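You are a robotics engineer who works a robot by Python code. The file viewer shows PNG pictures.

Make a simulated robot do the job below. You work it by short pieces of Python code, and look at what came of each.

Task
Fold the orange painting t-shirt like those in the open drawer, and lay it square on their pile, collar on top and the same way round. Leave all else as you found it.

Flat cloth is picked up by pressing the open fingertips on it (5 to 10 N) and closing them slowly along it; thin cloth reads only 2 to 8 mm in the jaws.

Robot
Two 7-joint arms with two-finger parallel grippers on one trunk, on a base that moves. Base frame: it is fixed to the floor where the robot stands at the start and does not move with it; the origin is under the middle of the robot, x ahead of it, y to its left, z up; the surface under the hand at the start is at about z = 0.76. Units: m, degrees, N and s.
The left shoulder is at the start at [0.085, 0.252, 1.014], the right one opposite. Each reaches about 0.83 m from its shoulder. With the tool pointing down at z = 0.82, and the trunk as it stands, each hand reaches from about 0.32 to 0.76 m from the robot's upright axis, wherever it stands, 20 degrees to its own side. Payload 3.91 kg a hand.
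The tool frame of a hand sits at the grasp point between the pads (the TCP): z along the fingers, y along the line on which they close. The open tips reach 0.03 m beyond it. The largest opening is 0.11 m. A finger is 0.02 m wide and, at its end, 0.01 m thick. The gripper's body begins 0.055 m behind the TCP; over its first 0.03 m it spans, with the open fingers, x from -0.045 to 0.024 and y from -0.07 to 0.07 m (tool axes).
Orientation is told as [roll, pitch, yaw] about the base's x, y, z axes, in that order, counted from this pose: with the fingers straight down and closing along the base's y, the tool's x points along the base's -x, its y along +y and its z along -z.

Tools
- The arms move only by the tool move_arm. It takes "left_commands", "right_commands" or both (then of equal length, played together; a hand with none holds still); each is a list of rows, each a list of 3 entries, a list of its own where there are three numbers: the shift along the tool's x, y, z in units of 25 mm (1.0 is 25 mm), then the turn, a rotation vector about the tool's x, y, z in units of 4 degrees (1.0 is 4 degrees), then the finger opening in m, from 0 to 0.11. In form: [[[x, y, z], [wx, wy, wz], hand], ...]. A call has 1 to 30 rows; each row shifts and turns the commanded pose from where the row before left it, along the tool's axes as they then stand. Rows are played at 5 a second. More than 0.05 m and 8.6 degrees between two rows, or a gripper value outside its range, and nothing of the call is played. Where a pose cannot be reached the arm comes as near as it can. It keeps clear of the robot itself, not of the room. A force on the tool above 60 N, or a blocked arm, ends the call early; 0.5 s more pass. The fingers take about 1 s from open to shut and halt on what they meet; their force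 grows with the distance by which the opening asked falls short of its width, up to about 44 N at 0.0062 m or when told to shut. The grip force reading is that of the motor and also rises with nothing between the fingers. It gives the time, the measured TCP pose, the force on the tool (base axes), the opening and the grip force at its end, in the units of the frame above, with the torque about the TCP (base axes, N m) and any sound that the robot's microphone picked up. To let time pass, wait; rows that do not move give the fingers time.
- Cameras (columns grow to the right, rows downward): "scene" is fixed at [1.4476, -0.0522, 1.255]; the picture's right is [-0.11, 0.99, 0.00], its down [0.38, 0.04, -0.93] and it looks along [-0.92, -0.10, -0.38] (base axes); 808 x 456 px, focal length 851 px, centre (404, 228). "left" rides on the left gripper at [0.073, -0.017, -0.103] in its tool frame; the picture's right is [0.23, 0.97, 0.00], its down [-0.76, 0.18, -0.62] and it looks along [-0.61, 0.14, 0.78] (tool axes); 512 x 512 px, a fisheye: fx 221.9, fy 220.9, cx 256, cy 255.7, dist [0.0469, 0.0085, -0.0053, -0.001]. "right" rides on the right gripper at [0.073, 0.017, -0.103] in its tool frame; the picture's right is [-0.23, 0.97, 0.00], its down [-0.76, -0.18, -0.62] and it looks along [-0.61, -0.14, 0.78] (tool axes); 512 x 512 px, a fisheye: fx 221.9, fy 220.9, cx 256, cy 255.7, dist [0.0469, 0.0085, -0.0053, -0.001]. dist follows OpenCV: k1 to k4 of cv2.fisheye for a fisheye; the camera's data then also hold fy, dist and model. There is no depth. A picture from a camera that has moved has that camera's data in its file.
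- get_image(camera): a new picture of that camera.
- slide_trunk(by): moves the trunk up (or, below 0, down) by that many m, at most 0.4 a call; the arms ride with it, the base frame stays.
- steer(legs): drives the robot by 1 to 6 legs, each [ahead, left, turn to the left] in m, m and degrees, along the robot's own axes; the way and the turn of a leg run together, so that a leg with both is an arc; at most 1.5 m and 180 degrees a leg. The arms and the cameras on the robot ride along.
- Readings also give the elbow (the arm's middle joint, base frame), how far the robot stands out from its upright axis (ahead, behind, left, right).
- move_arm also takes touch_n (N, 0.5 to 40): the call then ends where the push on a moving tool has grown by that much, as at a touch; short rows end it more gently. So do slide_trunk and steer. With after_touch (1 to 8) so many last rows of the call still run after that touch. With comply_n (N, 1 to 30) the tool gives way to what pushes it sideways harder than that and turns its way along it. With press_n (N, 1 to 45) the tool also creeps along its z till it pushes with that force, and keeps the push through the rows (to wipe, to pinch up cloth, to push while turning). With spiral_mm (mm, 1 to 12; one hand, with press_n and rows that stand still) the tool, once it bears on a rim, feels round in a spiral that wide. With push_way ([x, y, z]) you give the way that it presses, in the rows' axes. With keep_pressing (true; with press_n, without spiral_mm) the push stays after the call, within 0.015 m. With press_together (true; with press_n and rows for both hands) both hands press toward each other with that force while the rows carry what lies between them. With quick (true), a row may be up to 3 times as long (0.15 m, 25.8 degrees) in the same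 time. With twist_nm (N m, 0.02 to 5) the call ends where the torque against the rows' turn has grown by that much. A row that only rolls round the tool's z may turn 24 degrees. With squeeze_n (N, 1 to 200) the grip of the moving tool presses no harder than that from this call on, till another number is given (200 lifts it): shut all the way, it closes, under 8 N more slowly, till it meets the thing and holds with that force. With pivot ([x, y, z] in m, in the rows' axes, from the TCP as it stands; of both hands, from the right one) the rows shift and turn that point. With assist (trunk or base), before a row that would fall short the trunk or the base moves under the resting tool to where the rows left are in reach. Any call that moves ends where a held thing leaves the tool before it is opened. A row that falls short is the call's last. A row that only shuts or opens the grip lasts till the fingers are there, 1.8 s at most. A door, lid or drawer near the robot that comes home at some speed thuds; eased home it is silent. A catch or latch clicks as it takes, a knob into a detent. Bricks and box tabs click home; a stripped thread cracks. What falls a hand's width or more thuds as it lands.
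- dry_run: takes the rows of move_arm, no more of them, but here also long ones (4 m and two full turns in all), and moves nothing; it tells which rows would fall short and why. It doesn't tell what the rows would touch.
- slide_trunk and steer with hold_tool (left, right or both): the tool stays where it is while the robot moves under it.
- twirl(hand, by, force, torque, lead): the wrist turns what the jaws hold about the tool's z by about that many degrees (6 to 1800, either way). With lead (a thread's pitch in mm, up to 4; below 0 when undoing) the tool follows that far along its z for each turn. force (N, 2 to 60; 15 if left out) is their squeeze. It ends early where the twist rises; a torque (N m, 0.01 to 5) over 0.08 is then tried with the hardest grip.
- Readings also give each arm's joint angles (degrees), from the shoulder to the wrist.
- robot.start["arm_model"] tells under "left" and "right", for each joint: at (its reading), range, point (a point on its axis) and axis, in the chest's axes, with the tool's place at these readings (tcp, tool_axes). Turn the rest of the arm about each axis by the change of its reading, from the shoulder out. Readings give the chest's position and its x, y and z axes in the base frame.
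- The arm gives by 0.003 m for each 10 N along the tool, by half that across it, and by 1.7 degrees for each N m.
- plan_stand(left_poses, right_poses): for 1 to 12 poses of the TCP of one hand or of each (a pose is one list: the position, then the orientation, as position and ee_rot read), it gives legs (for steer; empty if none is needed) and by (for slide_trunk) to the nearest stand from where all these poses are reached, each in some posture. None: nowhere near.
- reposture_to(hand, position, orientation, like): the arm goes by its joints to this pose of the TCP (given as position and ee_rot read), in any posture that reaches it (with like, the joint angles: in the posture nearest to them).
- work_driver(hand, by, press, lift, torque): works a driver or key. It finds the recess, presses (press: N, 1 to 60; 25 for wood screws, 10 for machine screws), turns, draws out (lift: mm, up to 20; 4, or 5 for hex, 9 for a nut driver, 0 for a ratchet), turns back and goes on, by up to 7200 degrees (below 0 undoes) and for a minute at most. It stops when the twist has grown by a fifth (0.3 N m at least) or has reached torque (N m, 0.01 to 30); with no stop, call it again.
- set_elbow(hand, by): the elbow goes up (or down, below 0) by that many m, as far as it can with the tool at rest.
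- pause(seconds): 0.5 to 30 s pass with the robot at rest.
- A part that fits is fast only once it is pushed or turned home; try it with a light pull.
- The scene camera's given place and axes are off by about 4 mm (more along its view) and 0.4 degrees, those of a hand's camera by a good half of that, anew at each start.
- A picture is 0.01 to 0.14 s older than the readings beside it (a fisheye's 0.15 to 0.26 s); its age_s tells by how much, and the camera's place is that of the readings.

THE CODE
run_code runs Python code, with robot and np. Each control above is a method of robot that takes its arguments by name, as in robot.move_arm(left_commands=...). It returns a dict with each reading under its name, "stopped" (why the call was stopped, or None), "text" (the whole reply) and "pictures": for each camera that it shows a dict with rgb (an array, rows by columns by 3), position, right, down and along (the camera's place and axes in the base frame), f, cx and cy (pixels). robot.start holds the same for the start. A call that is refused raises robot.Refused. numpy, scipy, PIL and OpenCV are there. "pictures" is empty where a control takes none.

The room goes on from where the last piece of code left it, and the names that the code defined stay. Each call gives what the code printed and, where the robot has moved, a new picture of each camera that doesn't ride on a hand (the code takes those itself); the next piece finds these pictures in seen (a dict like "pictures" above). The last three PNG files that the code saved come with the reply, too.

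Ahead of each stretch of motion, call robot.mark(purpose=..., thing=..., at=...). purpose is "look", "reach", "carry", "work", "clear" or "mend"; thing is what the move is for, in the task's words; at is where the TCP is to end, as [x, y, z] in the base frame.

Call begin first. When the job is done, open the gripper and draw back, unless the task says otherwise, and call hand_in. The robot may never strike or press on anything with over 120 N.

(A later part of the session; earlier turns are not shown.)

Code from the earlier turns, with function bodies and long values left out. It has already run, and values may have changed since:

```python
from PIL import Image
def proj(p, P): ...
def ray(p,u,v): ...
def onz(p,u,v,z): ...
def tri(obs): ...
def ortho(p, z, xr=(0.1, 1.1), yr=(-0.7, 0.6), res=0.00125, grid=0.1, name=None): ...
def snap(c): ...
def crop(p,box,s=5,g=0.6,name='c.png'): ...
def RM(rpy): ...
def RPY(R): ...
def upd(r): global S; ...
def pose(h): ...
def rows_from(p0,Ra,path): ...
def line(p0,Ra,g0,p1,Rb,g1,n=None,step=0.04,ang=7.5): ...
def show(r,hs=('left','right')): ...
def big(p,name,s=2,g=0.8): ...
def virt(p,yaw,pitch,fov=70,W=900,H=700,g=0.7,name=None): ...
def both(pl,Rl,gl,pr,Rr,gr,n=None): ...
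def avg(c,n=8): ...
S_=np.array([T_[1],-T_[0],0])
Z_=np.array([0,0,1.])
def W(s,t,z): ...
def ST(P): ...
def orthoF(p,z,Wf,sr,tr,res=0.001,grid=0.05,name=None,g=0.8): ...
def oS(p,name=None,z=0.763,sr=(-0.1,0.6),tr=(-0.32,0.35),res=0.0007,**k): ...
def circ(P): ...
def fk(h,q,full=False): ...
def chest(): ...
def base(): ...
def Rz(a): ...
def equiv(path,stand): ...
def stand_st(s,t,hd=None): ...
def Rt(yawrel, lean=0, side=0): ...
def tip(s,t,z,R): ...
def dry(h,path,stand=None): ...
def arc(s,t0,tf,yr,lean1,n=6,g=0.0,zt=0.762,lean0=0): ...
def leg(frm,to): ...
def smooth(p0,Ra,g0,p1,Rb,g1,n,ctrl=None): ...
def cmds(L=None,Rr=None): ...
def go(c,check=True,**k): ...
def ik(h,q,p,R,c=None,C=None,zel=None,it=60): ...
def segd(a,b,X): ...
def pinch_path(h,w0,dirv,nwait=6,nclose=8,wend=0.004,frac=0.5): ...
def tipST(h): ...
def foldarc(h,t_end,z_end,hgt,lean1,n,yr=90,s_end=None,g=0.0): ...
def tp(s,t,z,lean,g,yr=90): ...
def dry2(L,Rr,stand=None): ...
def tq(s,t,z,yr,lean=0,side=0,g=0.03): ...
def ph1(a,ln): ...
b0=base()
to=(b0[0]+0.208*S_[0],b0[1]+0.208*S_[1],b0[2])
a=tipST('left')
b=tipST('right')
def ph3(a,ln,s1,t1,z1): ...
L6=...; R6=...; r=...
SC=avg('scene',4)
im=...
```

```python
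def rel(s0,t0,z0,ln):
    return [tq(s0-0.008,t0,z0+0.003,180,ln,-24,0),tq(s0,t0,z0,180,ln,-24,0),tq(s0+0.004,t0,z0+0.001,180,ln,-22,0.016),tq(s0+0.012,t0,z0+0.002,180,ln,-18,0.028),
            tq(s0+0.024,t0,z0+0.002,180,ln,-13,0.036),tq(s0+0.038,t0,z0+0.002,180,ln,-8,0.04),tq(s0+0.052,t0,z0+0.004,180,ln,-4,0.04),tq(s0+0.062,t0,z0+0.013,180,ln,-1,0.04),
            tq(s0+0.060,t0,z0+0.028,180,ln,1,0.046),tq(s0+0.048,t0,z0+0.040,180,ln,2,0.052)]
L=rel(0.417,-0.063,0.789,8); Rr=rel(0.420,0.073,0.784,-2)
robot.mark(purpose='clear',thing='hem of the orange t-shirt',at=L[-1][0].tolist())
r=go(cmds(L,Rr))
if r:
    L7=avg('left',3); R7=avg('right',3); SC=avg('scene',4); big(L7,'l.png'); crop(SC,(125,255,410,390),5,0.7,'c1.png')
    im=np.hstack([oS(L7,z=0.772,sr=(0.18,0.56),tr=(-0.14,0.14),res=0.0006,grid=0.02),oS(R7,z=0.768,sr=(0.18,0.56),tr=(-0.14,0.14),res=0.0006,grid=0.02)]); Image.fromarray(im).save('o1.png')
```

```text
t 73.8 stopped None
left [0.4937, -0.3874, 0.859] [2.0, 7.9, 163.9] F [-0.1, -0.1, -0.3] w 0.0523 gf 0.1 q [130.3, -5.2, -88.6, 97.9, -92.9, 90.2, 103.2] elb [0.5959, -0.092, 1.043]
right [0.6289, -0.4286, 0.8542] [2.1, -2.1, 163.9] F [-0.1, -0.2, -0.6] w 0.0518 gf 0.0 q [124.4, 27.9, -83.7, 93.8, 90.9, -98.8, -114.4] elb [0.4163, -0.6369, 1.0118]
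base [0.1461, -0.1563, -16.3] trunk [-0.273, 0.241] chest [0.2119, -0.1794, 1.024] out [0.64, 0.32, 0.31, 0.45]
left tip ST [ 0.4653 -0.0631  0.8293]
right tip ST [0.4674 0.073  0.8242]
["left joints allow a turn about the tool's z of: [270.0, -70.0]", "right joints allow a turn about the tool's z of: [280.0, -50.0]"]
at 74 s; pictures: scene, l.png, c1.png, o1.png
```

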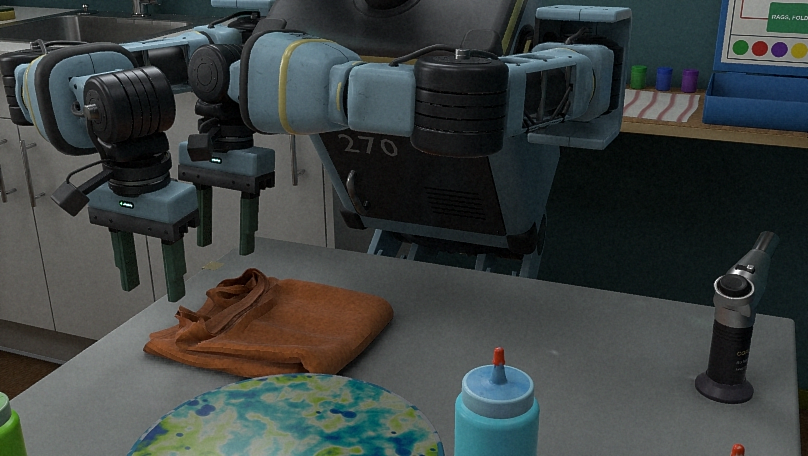

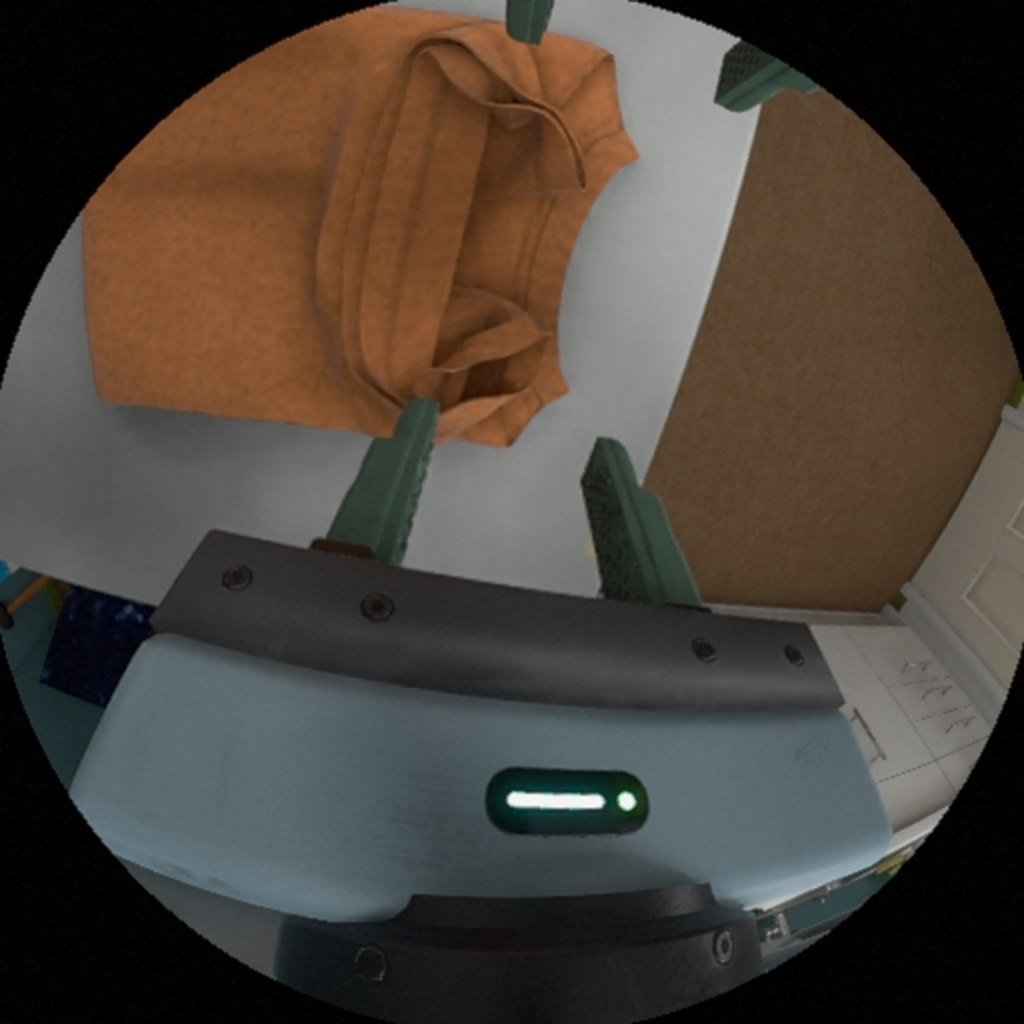

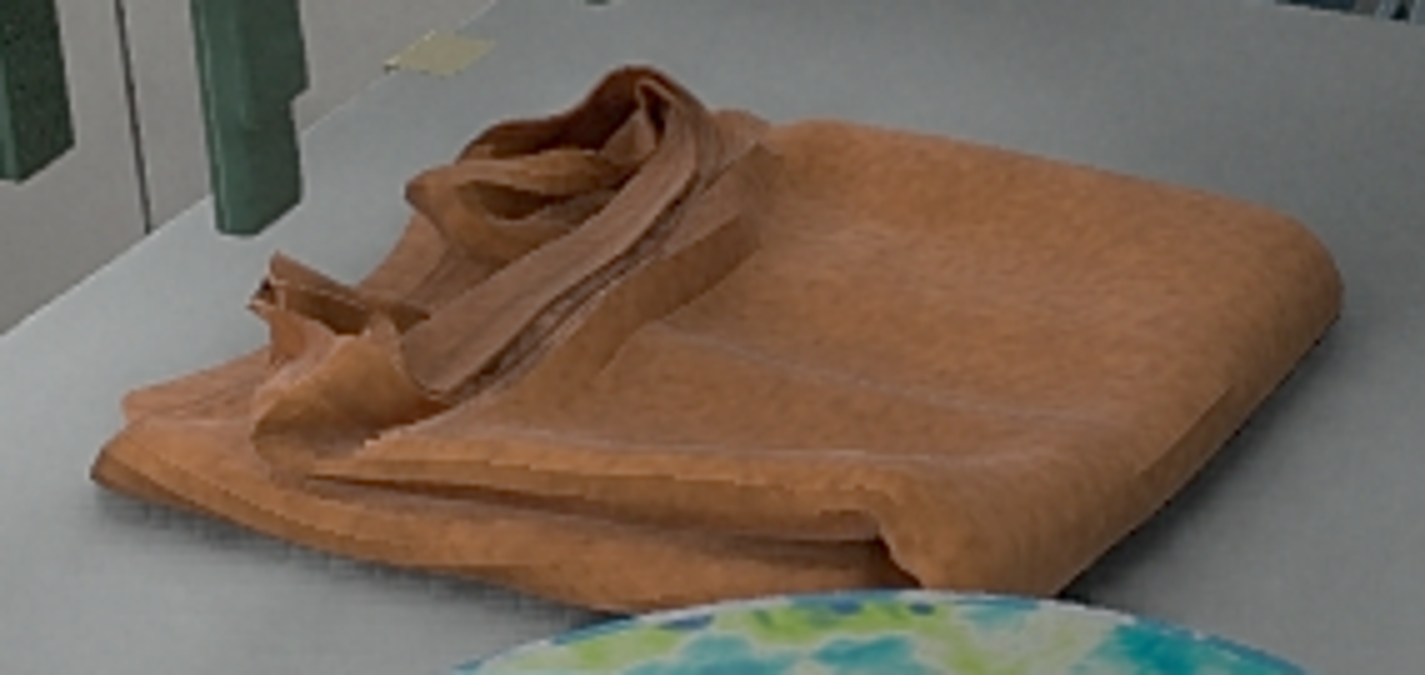

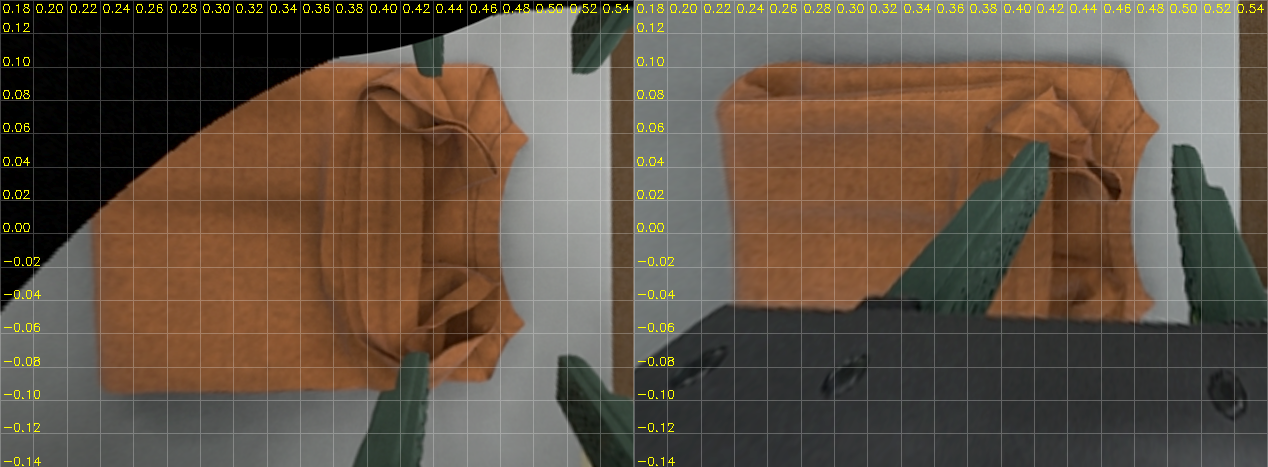

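```python
L7=avg('left',8); R7=avg('right',8); SC=avg('scene',8)
crop(L7,(140,0,330,235),5,0.7,'c1.png'); crop(R7,(150,150,370,300),5,0.8,'c2.png'); crop(SC,(165,260,305,360),9,0.6,'c3.png')
```

```text
at 74 s; pictures: c1.png, c2.png, c3.png
```

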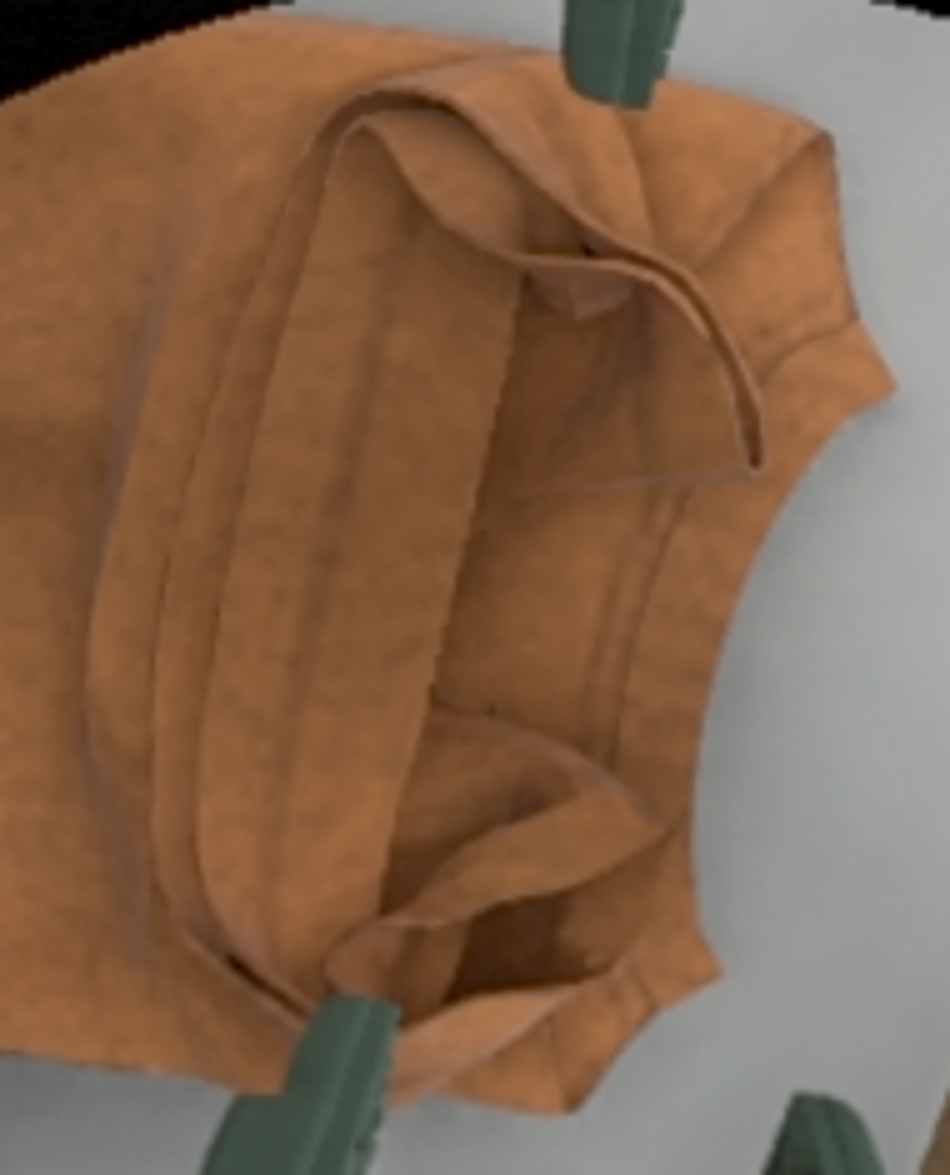

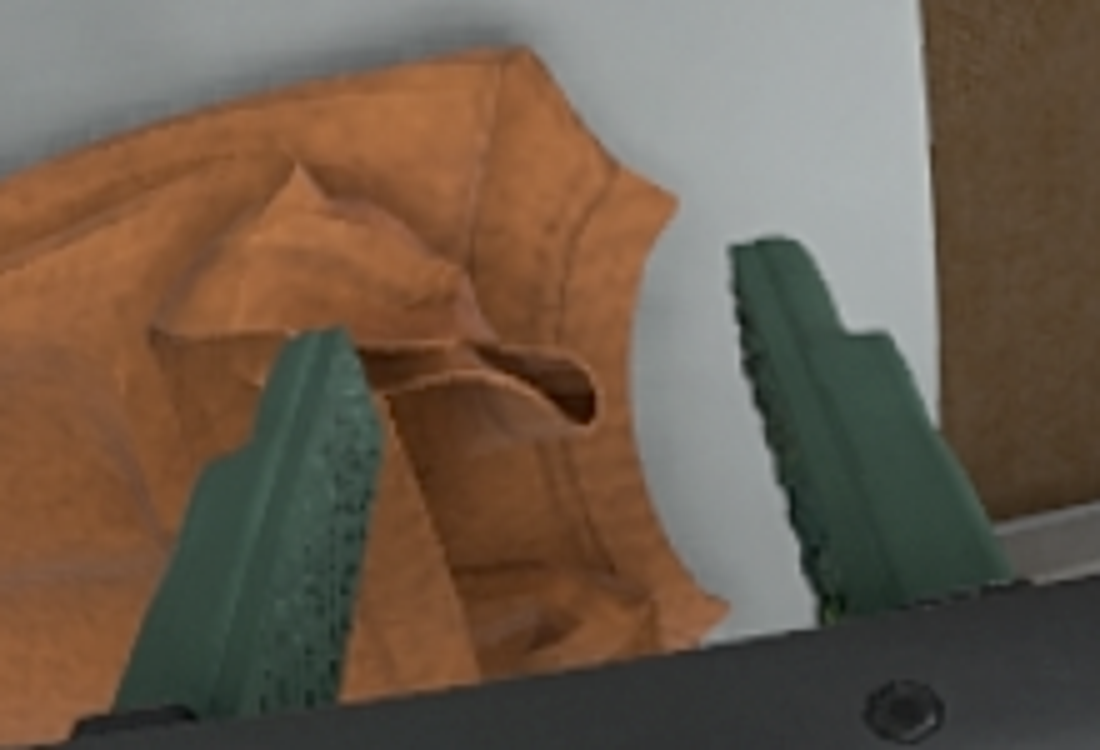

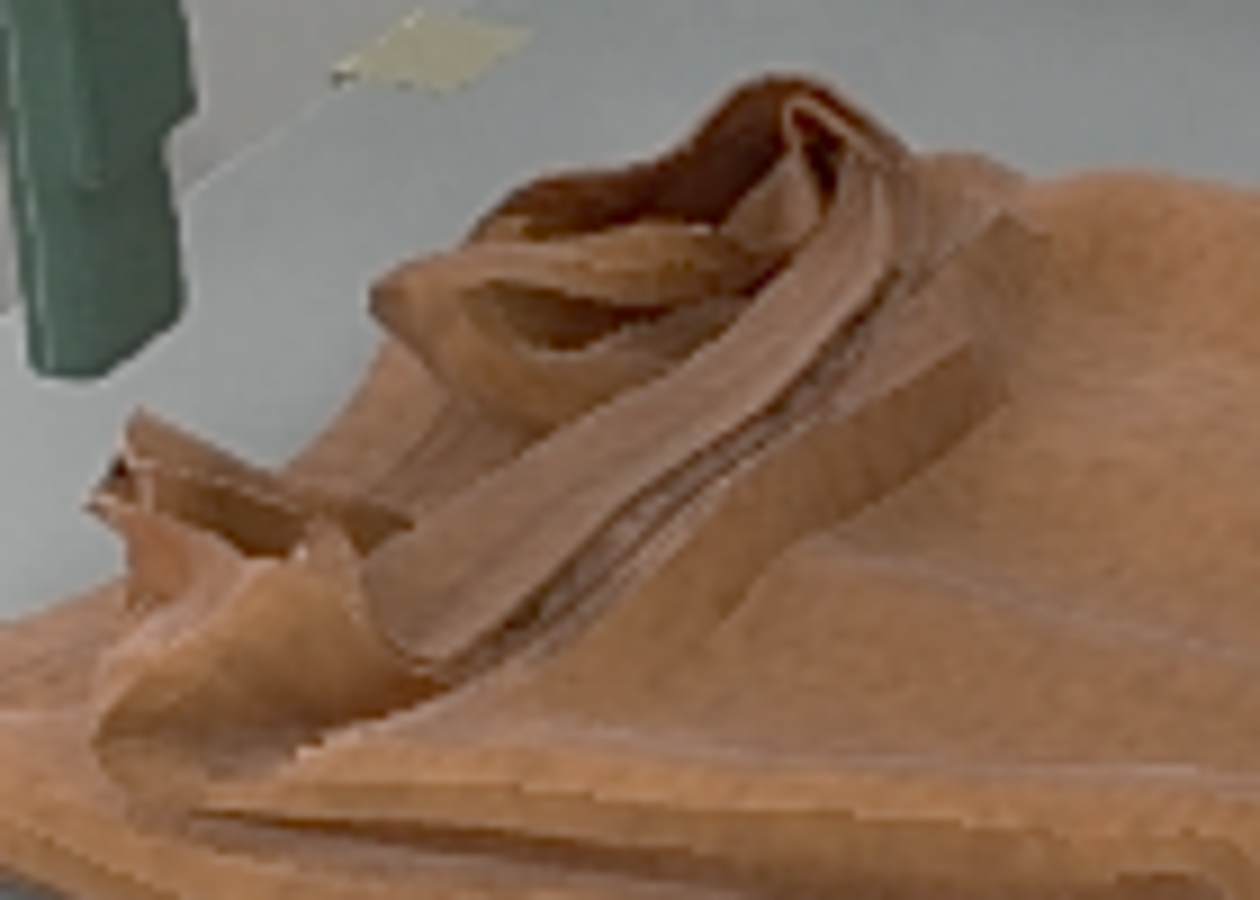

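```python
from scipy.ndimage import gaussian_filter as gf
def sweep(A,B,sr,tr,zs,Wf=W,res=0.001,sig=5,ds=(0,)):
    best=None
    for d in ds:
        sc=[]
        for z in zs:
            a=orthoF(A,z,Wf,sr,tr,res,grid=0).astype(float).sum(2); b=orthoF(B,z,lambda s,t,zz:Wf(s+d,t,zz),sr,tr,res,grid=0).astype(float).sum(2)
            a=gf(a,0.7)-gf(a,3); b=gf(b,0.7)-gf(b,3)
            sc.append(gf(a*b,sig)/np.sqrt(gf(a*a,sig)*gf(b*b,sig)+1e-3))
        sc=np.array(sc)
        if best is None or sc.max(0).mean()>best[0]: best=(sc.max(0).mean(),d,sc)
    sc=best[2]; print('offset',best[1],best[0]); return np.array(zs)[sc.argmax(0)],sc.max(0)
sr=(0.24,0.50); tr=(-0.08,0.10); zs=np.arange(0.755,0.805,0.001)
Zm,Cm=sweep(L7,R7,sr,tr,zs,ds=(-0.002,-0.001,0,0.001,0.002,0.003))
np.set_printoptions(linewidth=200,suppress=True)
print('     ',' '.join(f'{s:.2f}' for s in np.arange(0.25,0.5,0.01)))
for t in np.arange(0.09,-0.07,-0.015):
    i=int(round((tr[1]-t)/0.001))
    print(f'{t:+.3f}',' '.join((f'{Zm[i,int(round((s-sr[0])/0.001))]*1000:4.0f}' if Cm[i,int(round((s-sr[0])/0.001))]>0.55 else '   .') for s in np.arange(0.25,0.5,0.01)))
for nm,(u,v) in {'hem edge mid':(140+215/5,620/5),'pleat':(140+88/5,640/5),'loop front':(140+445/5,620/5)}.items():
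    print(nm,[(z,ST(onz(L7,u,v,z))[:2].round(3).tolist(),((proj(SC,onz(L7,u,v,z))-[165,260])*9).round(0).tolist()) for z in (0.77,0.775,0.78,0.785,0.79)])
```

```text
offset -0.002 0.36615869274924906
      0.25 0.26 0.27 0.28 0.29 0.30 0.31 0.32 0.33 0.34 0.35 0.36 0.37 0.38 0.39 0.40 0.41 0.42 0.43 0.44 0.45 0.46 0.47 0.48 0.49
+0.090    .    .    .    .    .    .    .    .    .    .    .    .    .    .  792  793  793    .    .    .    .  776  766  766  765
+0.075    .    .    .    .    .    .    .    .    .    .    .    .    .    .    .    .    .    .    .    .  776  772  764  764  764
+0.060    .    .    .    .    .    .    .    .    .    .    .    .    .    .    .    .    .    .    .    .    .    .    .  762  762
+0.045    .    .    .    .    .    .    .    .    .    .    .    .    .    .    .    .    .    .  776    .    .    .    .    .  755
+0.030    .    .    .    .    .    .    .    .    .    .    .    .    .    .    .    .    .    .  768  770    .    .    .  787  788
+0.015    .    .    .    .    .    .    .    .    .    .    .    .    .    .    .    .    .    .  767  767    .    .    .  769  769
+0.000    .    .    .    .    .    .    .    .    .    .    .    .    .    .    .    .    .    .  765  766  758  759  766  765  765
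-0.015    .    .    .    .    .    .    .    .    .    .    .    .    .    .    .    .    .  764  765  766  766    .    .  762  761
-0.030    .    .  776    .    .    .    .    .    .    .    .    .    .    .    .    .    .  770  765    .  776  777    .  759  759
-0.045    .    .    .    .    .    .    .    .    .    .    .    .    .    .    .    .    .  759  762    .    .  774    .    .  756
-0.060    .    .    .    .    .    .    .    .    .    .    .    .    .    .    .    .    .    .    .    .    .    .    .    .    .
hem edge mid [(0.77, [0.394, -0.008], [754.0, 518.0]), (0.775, [0.395, -0.008], [744.0, 483.0]), (0.78, [0.396, -0.008], [733.0, 448.0]), (0.785, [0.397, -0.008], [722.0, 413.0]), (0.79, [0.399, -0.008], [711.0, 377.0])]
pleat [(0.77, [0.371, -0.014], [923.0, 529.0]), (0.775, [0.373, -0.014], [908.0, 494.0]), (0.78, [0.375, -0.014], [893.0, 458.0]), (0.785, [0.377, -0.014], [879.0, 423.0]), (0.79, [0.378, -0.013], [864.0, 387.0])]
loop front [(0.77, [0.433, -0.002], [481.0, 485.0]), (0.775, [0.433, -0.002], [476.0, 451.0]), (0.78, [0.433, -0.002], [472.0, 417.0]), (0.785, [0.433, -0.003], [468.0, 383.0]), (0.79, [0.434, -0.003], [464.0, 349.0])]
at 74 s; pictures: none, as the robot has not moved
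```

```python
t_=-0.002
LP=[(0.44,-0.052,0.828,0.04),(0.41,-0.036,0.823,0.026),(0.38,-0.02,0.813,0.012),(0.357,-0.008,0.799,0),(0.348,t_,0.787,0),(0.352,t_,0.782,0),(0.364,t_,0.7815,0),(0.378,t_,0.781,0),(0.392,t_,0.7805,0),(0.406,t_,0.779,0),(0.42,t_,0.777,0),(0.434,t_,0.775,0),(0.448,t_,0.774,0),(0.462,t_,0.774,0),(0.475,t_,0.777,0),(0.484,t_-0.003,0.79,0.012),(0.482,-0.02,0.812,0.028),(0.47,-0.042,0.826,0.042),(0.455,-0.063,0.828,0.052)]
L=[tq(s,t,z,180,8,0,g) for s,t,z,g in LP]
Rr=[tq(0.5*s+0.225,t+0.136,0.826,180,-2,0,0.052) for s,t,z,g in LP]
robot.mark(purpose='work',thing='smooth the hem of the orange t-shirt flat',at=L[-1][0].tolist())
r=go(cmds(L,Rr))
if r:
    L7=avg('left',4); R7=avg('right',4); SC=avg('scene',4); big(L7,'l.png'); crop(SC,(125,255,410,390),5,0.7,'c1.png')
    im=np.hstack([oS(L7,z=0.772,sr=(0.18,0.56),tr=(-0.14,0.14),res=0.0006,grid=0.02),oS(R7,z=0.768,sr=(0.18,0.56),tr=(-0.14,0.14),res=0.0006,grid=0.02)]); Image.fromarray(im).save('o1.png')
```

```text
t 78.9 stopped None
left [0.4963, -0.3784, 0.8574] [-0.1, 7.9, 164.1] F [0.2, -0.4, -0.4] w 0.0516 gf 0.1 q [129.8, -4.8, -88.4, 98.5, -92.9, 92.5, 103.6] elb [0.5968, -0.09, 1.0399]
right [0.6331, -0.4144, 0.8564] [-0.3, -2.2, 164.0] F [-0.2, -0.1, -0.3] w 0.0518 gf 0.1 q [124.0, 26.7, -82.7, 93.0, 91.5, -97.4, -113.9] elb [0.4199, -0.6309, 1.01]
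base [0.146, -0.1563, -16.3] trunk [-0.273, 0.241] chest [0.2119, -0.1794, 1.0238] out [0.64, 0.32, 0.31, 0.44]
left tip ST [ 0.4548 -0.0631  0.8277]
right tip ST [0.4514 0.0731 0.8264]
["left joints allow a turn about the tool's z of: [270.0, -70.0]", "right joints allow a turn about the tool's z of: [280.0, -50.0]"]
at 79 s; pictures: scene, l.png, c1.png, o1.png
```

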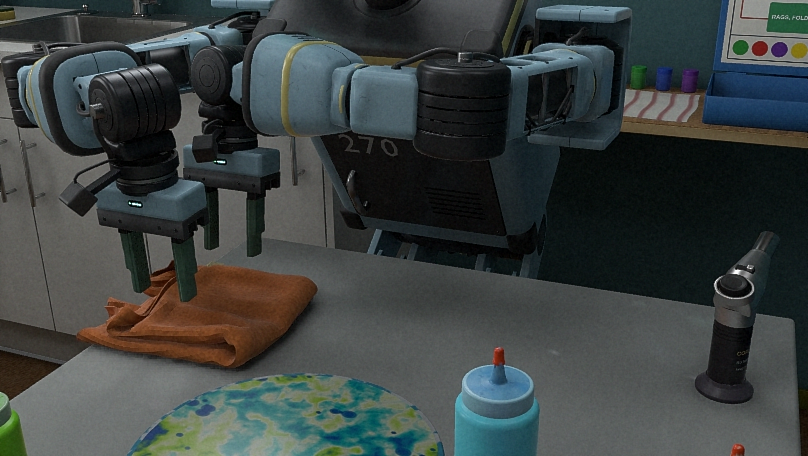

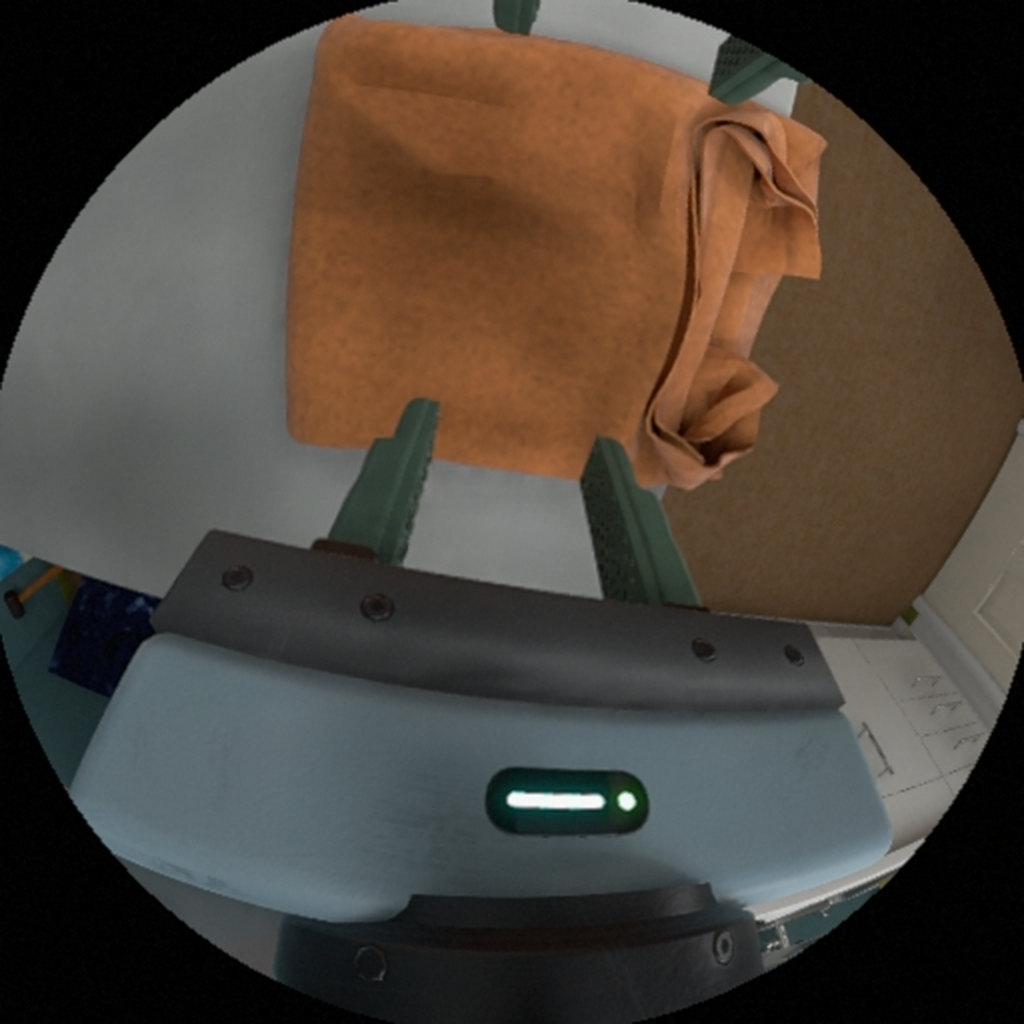

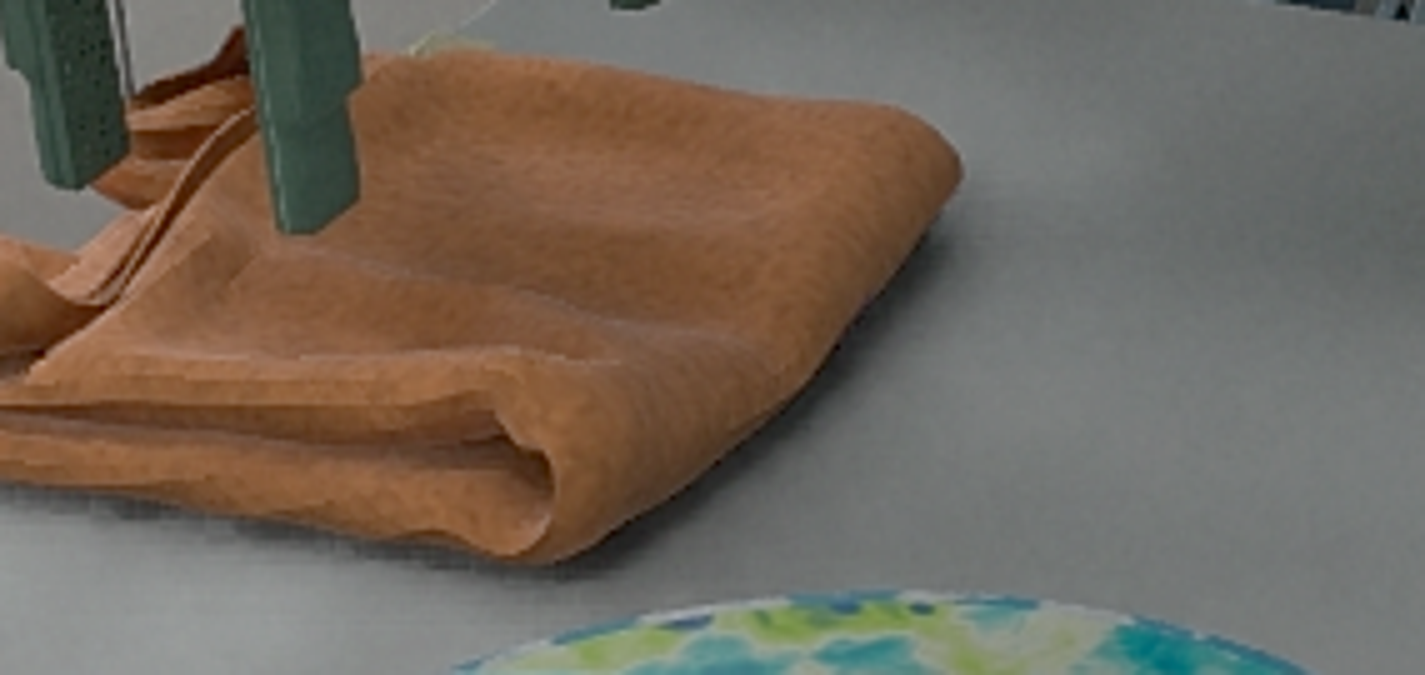

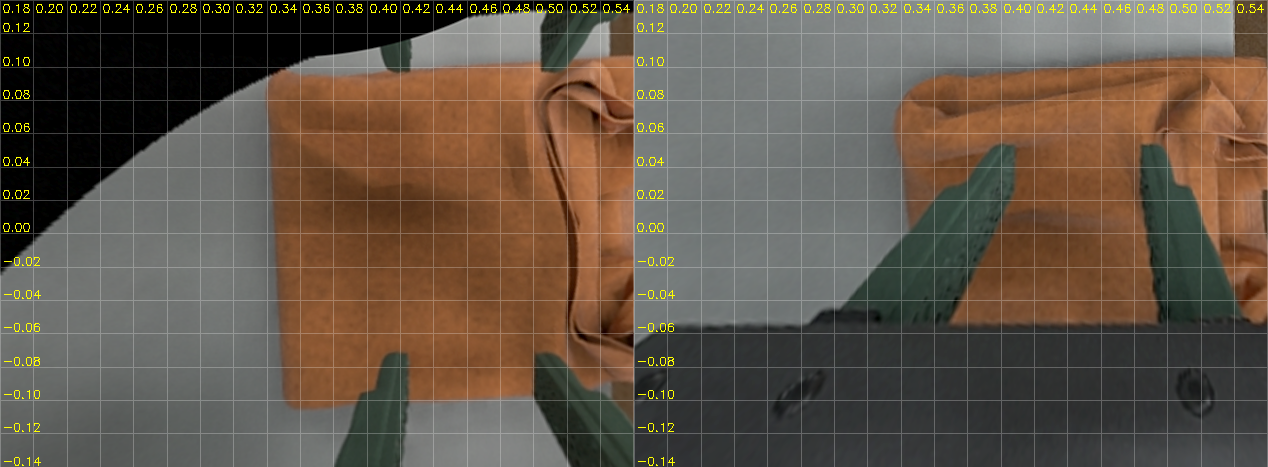

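```python
L7=avg('left',8); R7=avg('right',8); SC=avg('scene',8)
crop(L7,(300,30,430,260),5,0.7,'c1.png'); crop(SC,(65,255,225,365),8,0.6,'c3.png')
im=np.hstack([oS(L7,z=0.775,sr=(0.32,0.64),tr=(-0.14,0.14),res=0.0005,grid=0.02),oS(R7,z=0.770,sr=(0.32,0.64),tr=(-0.14,0.14),res=0.0005,grid=0.02)]); Image.fromarray(im).save('o1.png')
for nm,(u,v) in {'hem edge mid':(696/2,280/2),'loop front':(730/2,280/2),'behind':(670/2,280/2)}.items():
    print(nm,[(z,ST(onz(L7,u,v,z))[:2].round(3).tolist(),((proj(SC,onz(L7,u,v,z))-[65,255])*8).round(0).tolist()) for z in (0.77,0.775,0.78,0.785,0.79)])
```

```text
hem edge mid [(0.77, [0.524, 0.013], [667.0, 406.0]), (0.775, [0.522, 0.012], [677.0, 378.0]), (0.78, [0.52, 0.012], [687.0, 350.0]), (0.785, [0.518, 0.011], [697.0, 322.0]), (0.79, [0.516, 0.011], [707.0, 293.0])]
loop front [(0.77, [0.541, 0.019], [555.0, 404.0]), (0.775, [0.538, 0.018], [567.0, 376.0]), (0.78, [0.536, 0.017], [580.0, 348.0]), (0.785, [0.533, 0.017], [593.0, 320.0]), (0.79, [0.531, 0.016], [605.0, 292.0])]
behind [(0.77, [0.512, 0.008], [748.0, 408.0]), (0.775, [0.511, 0.008], [756.0, 380.0]), (0.78, [0.509, 0.008], [764.0, 352.0]), (0.785, [0.507, 0.007], [773.0, 324.0]), (0.79, [0.505, 0.007], [781.0, 295.0])]
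at 79 s; pictures: c1.png, c3.png, o1.png
```

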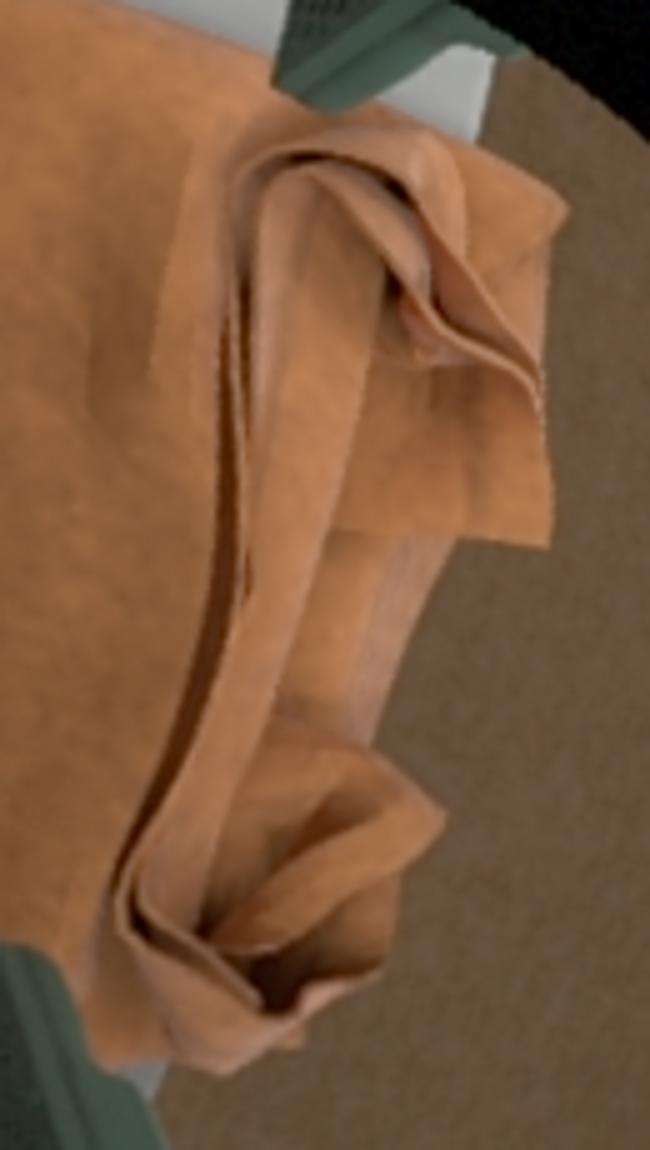

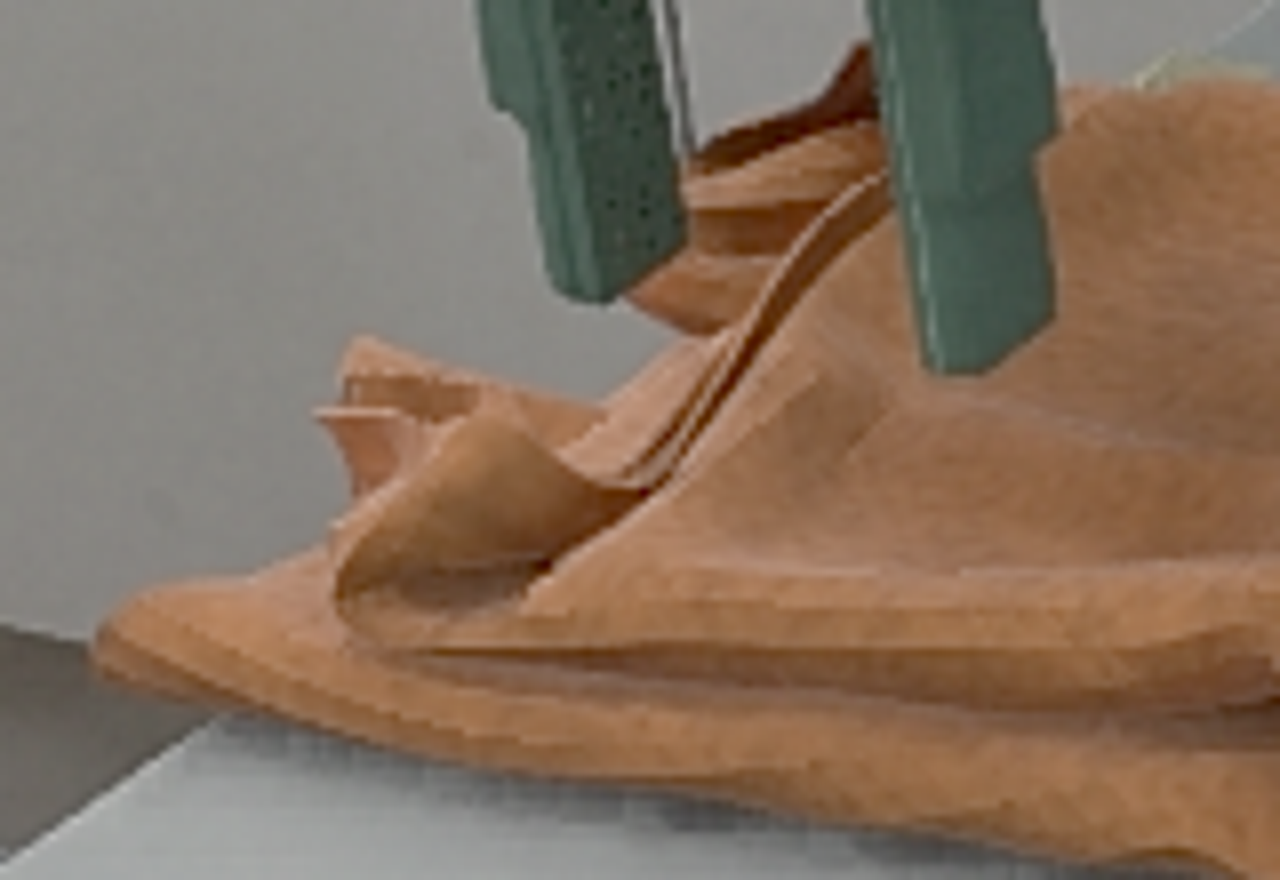

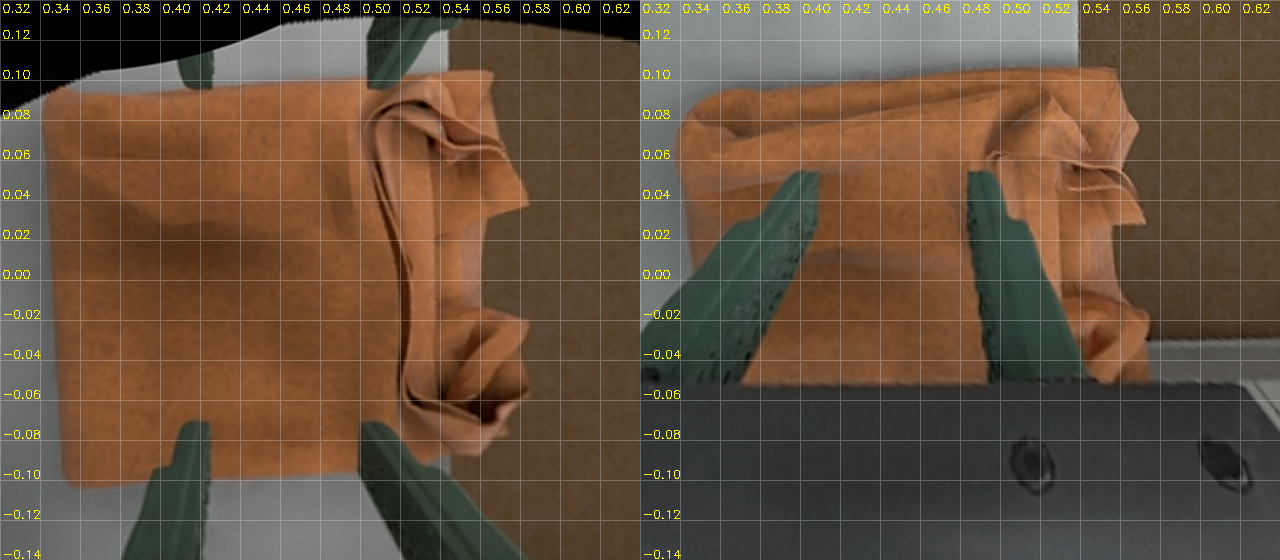

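```python
tb=0.012
for sl,sr_ in ((26,-12),(30,-15),(34,-18)):
    pL=tq(0.395,tb,0.787,180,4,sl); pR=tq(0.482,tb,0.790,180,0,sr_)
    L=smooth(*pose('left'),0.052,pL[0],pL[1],0.0,9,ctrl=W(0.33,-0.07,0.87))
    Rr=smooth(*pose('right'),0.052,pR[0],pR[1],0.0,9,ctrl=W(0.54,0.08,0.87))
    t=robot.dry_run(**cmds(L+[tq(0.395,tb,0.777,180,4,sl)]*3,Rr+[tq(0.485,tb,0.775,180,0,sr_),tq(0.53,tb,0.766,180,0,sr_),tq(0.58,tb,0.766,180,0,sr_)]))['text']; print(sl,sr_,t[:400])
    if 'short' not in t: break
```

```text
26 -12 every row is in reach
at 79 s; pictures: scene
```

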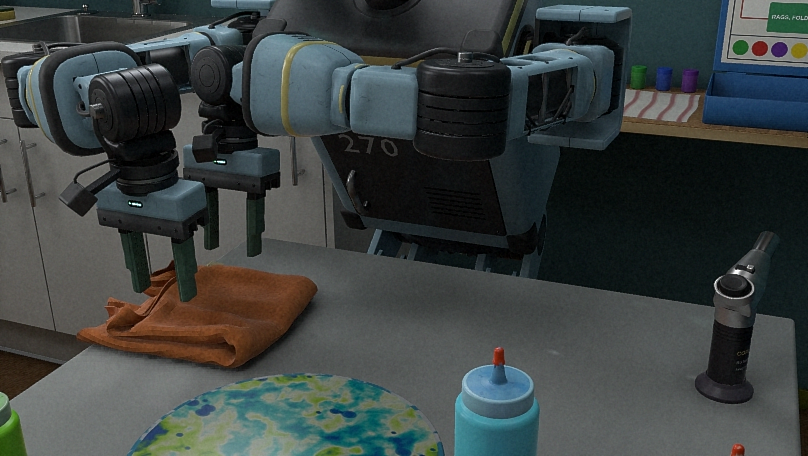

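```python
robot.mark(purpose='work',thing='hold the orange t-shirt down and smooth its hem flat',at=pL[0].tolist())
r=go(cmds(L,Rr))
if r:
    p_,R_=pose('left')
    r=go(cmds([(p_-0.004*Z_,R_,0.0)]*5,None),check=False,press_n=7,keep_pressing=True,push_way=(R_.T@(-Z_)).tolist())
    # leading edge lies 0.012 ahead of and 0.0025 under the tip's middle
    RP=[(0.484,0.781),(0.490,0.776),(0.499,0.773),(0.508,0.771),(0.518,0.769),(0.528,0.768),(0.539,0.767),(0.550,0.766),(0.561,0.766),(0.572,0.767),(0.584,0.771),(0.596,0.783),(0.602,0.805),(0.602,0.83)]
    Rr=[tq(s,tb,z,180,0,-12,0.0) for s,z in RP]
    robot.mark(purpose='work',thing='smooth the hem of the orange t-shirt flat',at=Rr[-1][0].tolist())
    r=go(cmds(None,Rr))
    L7=avg('left',3); R7=avg('right',3); SC=avg('scene',3); big(L7,'l.png'); big(R7,'r.png'); crop(SC,(55,245,335,385),5,0.6,'c1.png')
```

```text
t 81.2 stopped None
left [0.5916, -0.3303, 0.8137] [25.9, 4.3, 164.0] F [0.0, 0.3, -0.6] w 0.0 gf 31.9 q [114.4, 21.5, -83.2, 106.5, -100.0, 69.3, 83.4] elb [0.6278, 0.0601, 0.9591]
right [0.5627, -0.4323, 0.8194] [-11.8, 0.2, 164.1] F [-0.1, -0.3, -0.4] w 0.0 gf 34.8 q [115.3, 43.6, -79.9, 114.4, 89.0, -84.9, -110.5] elb [0.346, -0.698, 0.9759]
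base [0.1461, -0.1563, -16.3] trunk [-0.273, 0.241] chest [0.2116, -0.1794, 1.0258] out [0.58, 0.32, 0.4, 0.53]
left tip ST [0.3953 0.0131 0.7868]
right tip ST [0.4821 0.0116 0.79  ]
["left joints allow a turn about the tool's z of: [250.0, -90.0]", "right joints allow a turn about the tool's z of: [280.0, -60.0]"]
t 82.3 stopped None
left [0.5915, -0.3303, 0.7994] [26.0, 4.5, 164.0] F [0.6, 1.2, 5.5] w 0.0 gf 32.0 q [112.9, 21.6, -84.1, 106.3, -101.8, 68.1, 83.2] elb [0.626, 0.0598, 0.951]
right [0.5628, -0.4322, 0.8197] [-11.8, 0.2, 164.1] F [0.1, -0.3, -0.4] w 0.0 gf 33.7 q [115.4, 43.6, -79.9, 114.4, 89.1, -84.9, -110.5] elb [0.346, -0.698, 0.9759]
base [0.1461, -0.1563, -16.3] trunk [-0.273, 0.241] chest [0.2114, -0.1791, 1.0258] out [0.58, 0.32, 0.4, 0.53]
left tip ST [0.3954 0.0131 0.7725]
right tip ST [0.482  0.0117 0.7903]
['left_mean force: [0.36, 0.21, 1.27]', 'left_still pressing with: 7', 'right_mean force: [0.1, -0.27, -0.46]', "left joints allow a turn about the tool's z of: [250.0, -90.0]"]
t 86.2 stopped None
left [0.5912, -0.3304, 0.7992] [26.1, 4.6, 164.0] F [0.4, 1.0, 6.3] w 0.0 gf 31.9 q [113.0, 21.6, -84.0, 106.5, -101.9, 68.2, 83.4] elb [0.6261, 0.061, 0.9499]
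right [0.5295, -0.5488, 0.8588] [-11.7, 0.1, 163.8] F [0.3, 0.0, -0.6] w 0.0 gf 33.5 q [118.9, 61.1, -76.9, 114.6, 97.5, -88.8, -126.6] elb [0.257, -0.7442, 1.0]
base [0.1461, -0.1563, -16.3] trunk [-0.273, 0.241] chest [0.2115, -0.1792, 1.0249] out [0.58, 0.32, 0.4, 0.6]
left tip ST [0.3956 0.0129 0.7723]
right tip ST [0.6033 0.012  0.8294]
['left_still pressing with: 7', "right joints allow a turn about the tool's z of: [300.0, -40.0]"]
at 86 s; pictures: scene, l.png, r.png, c1.png
```

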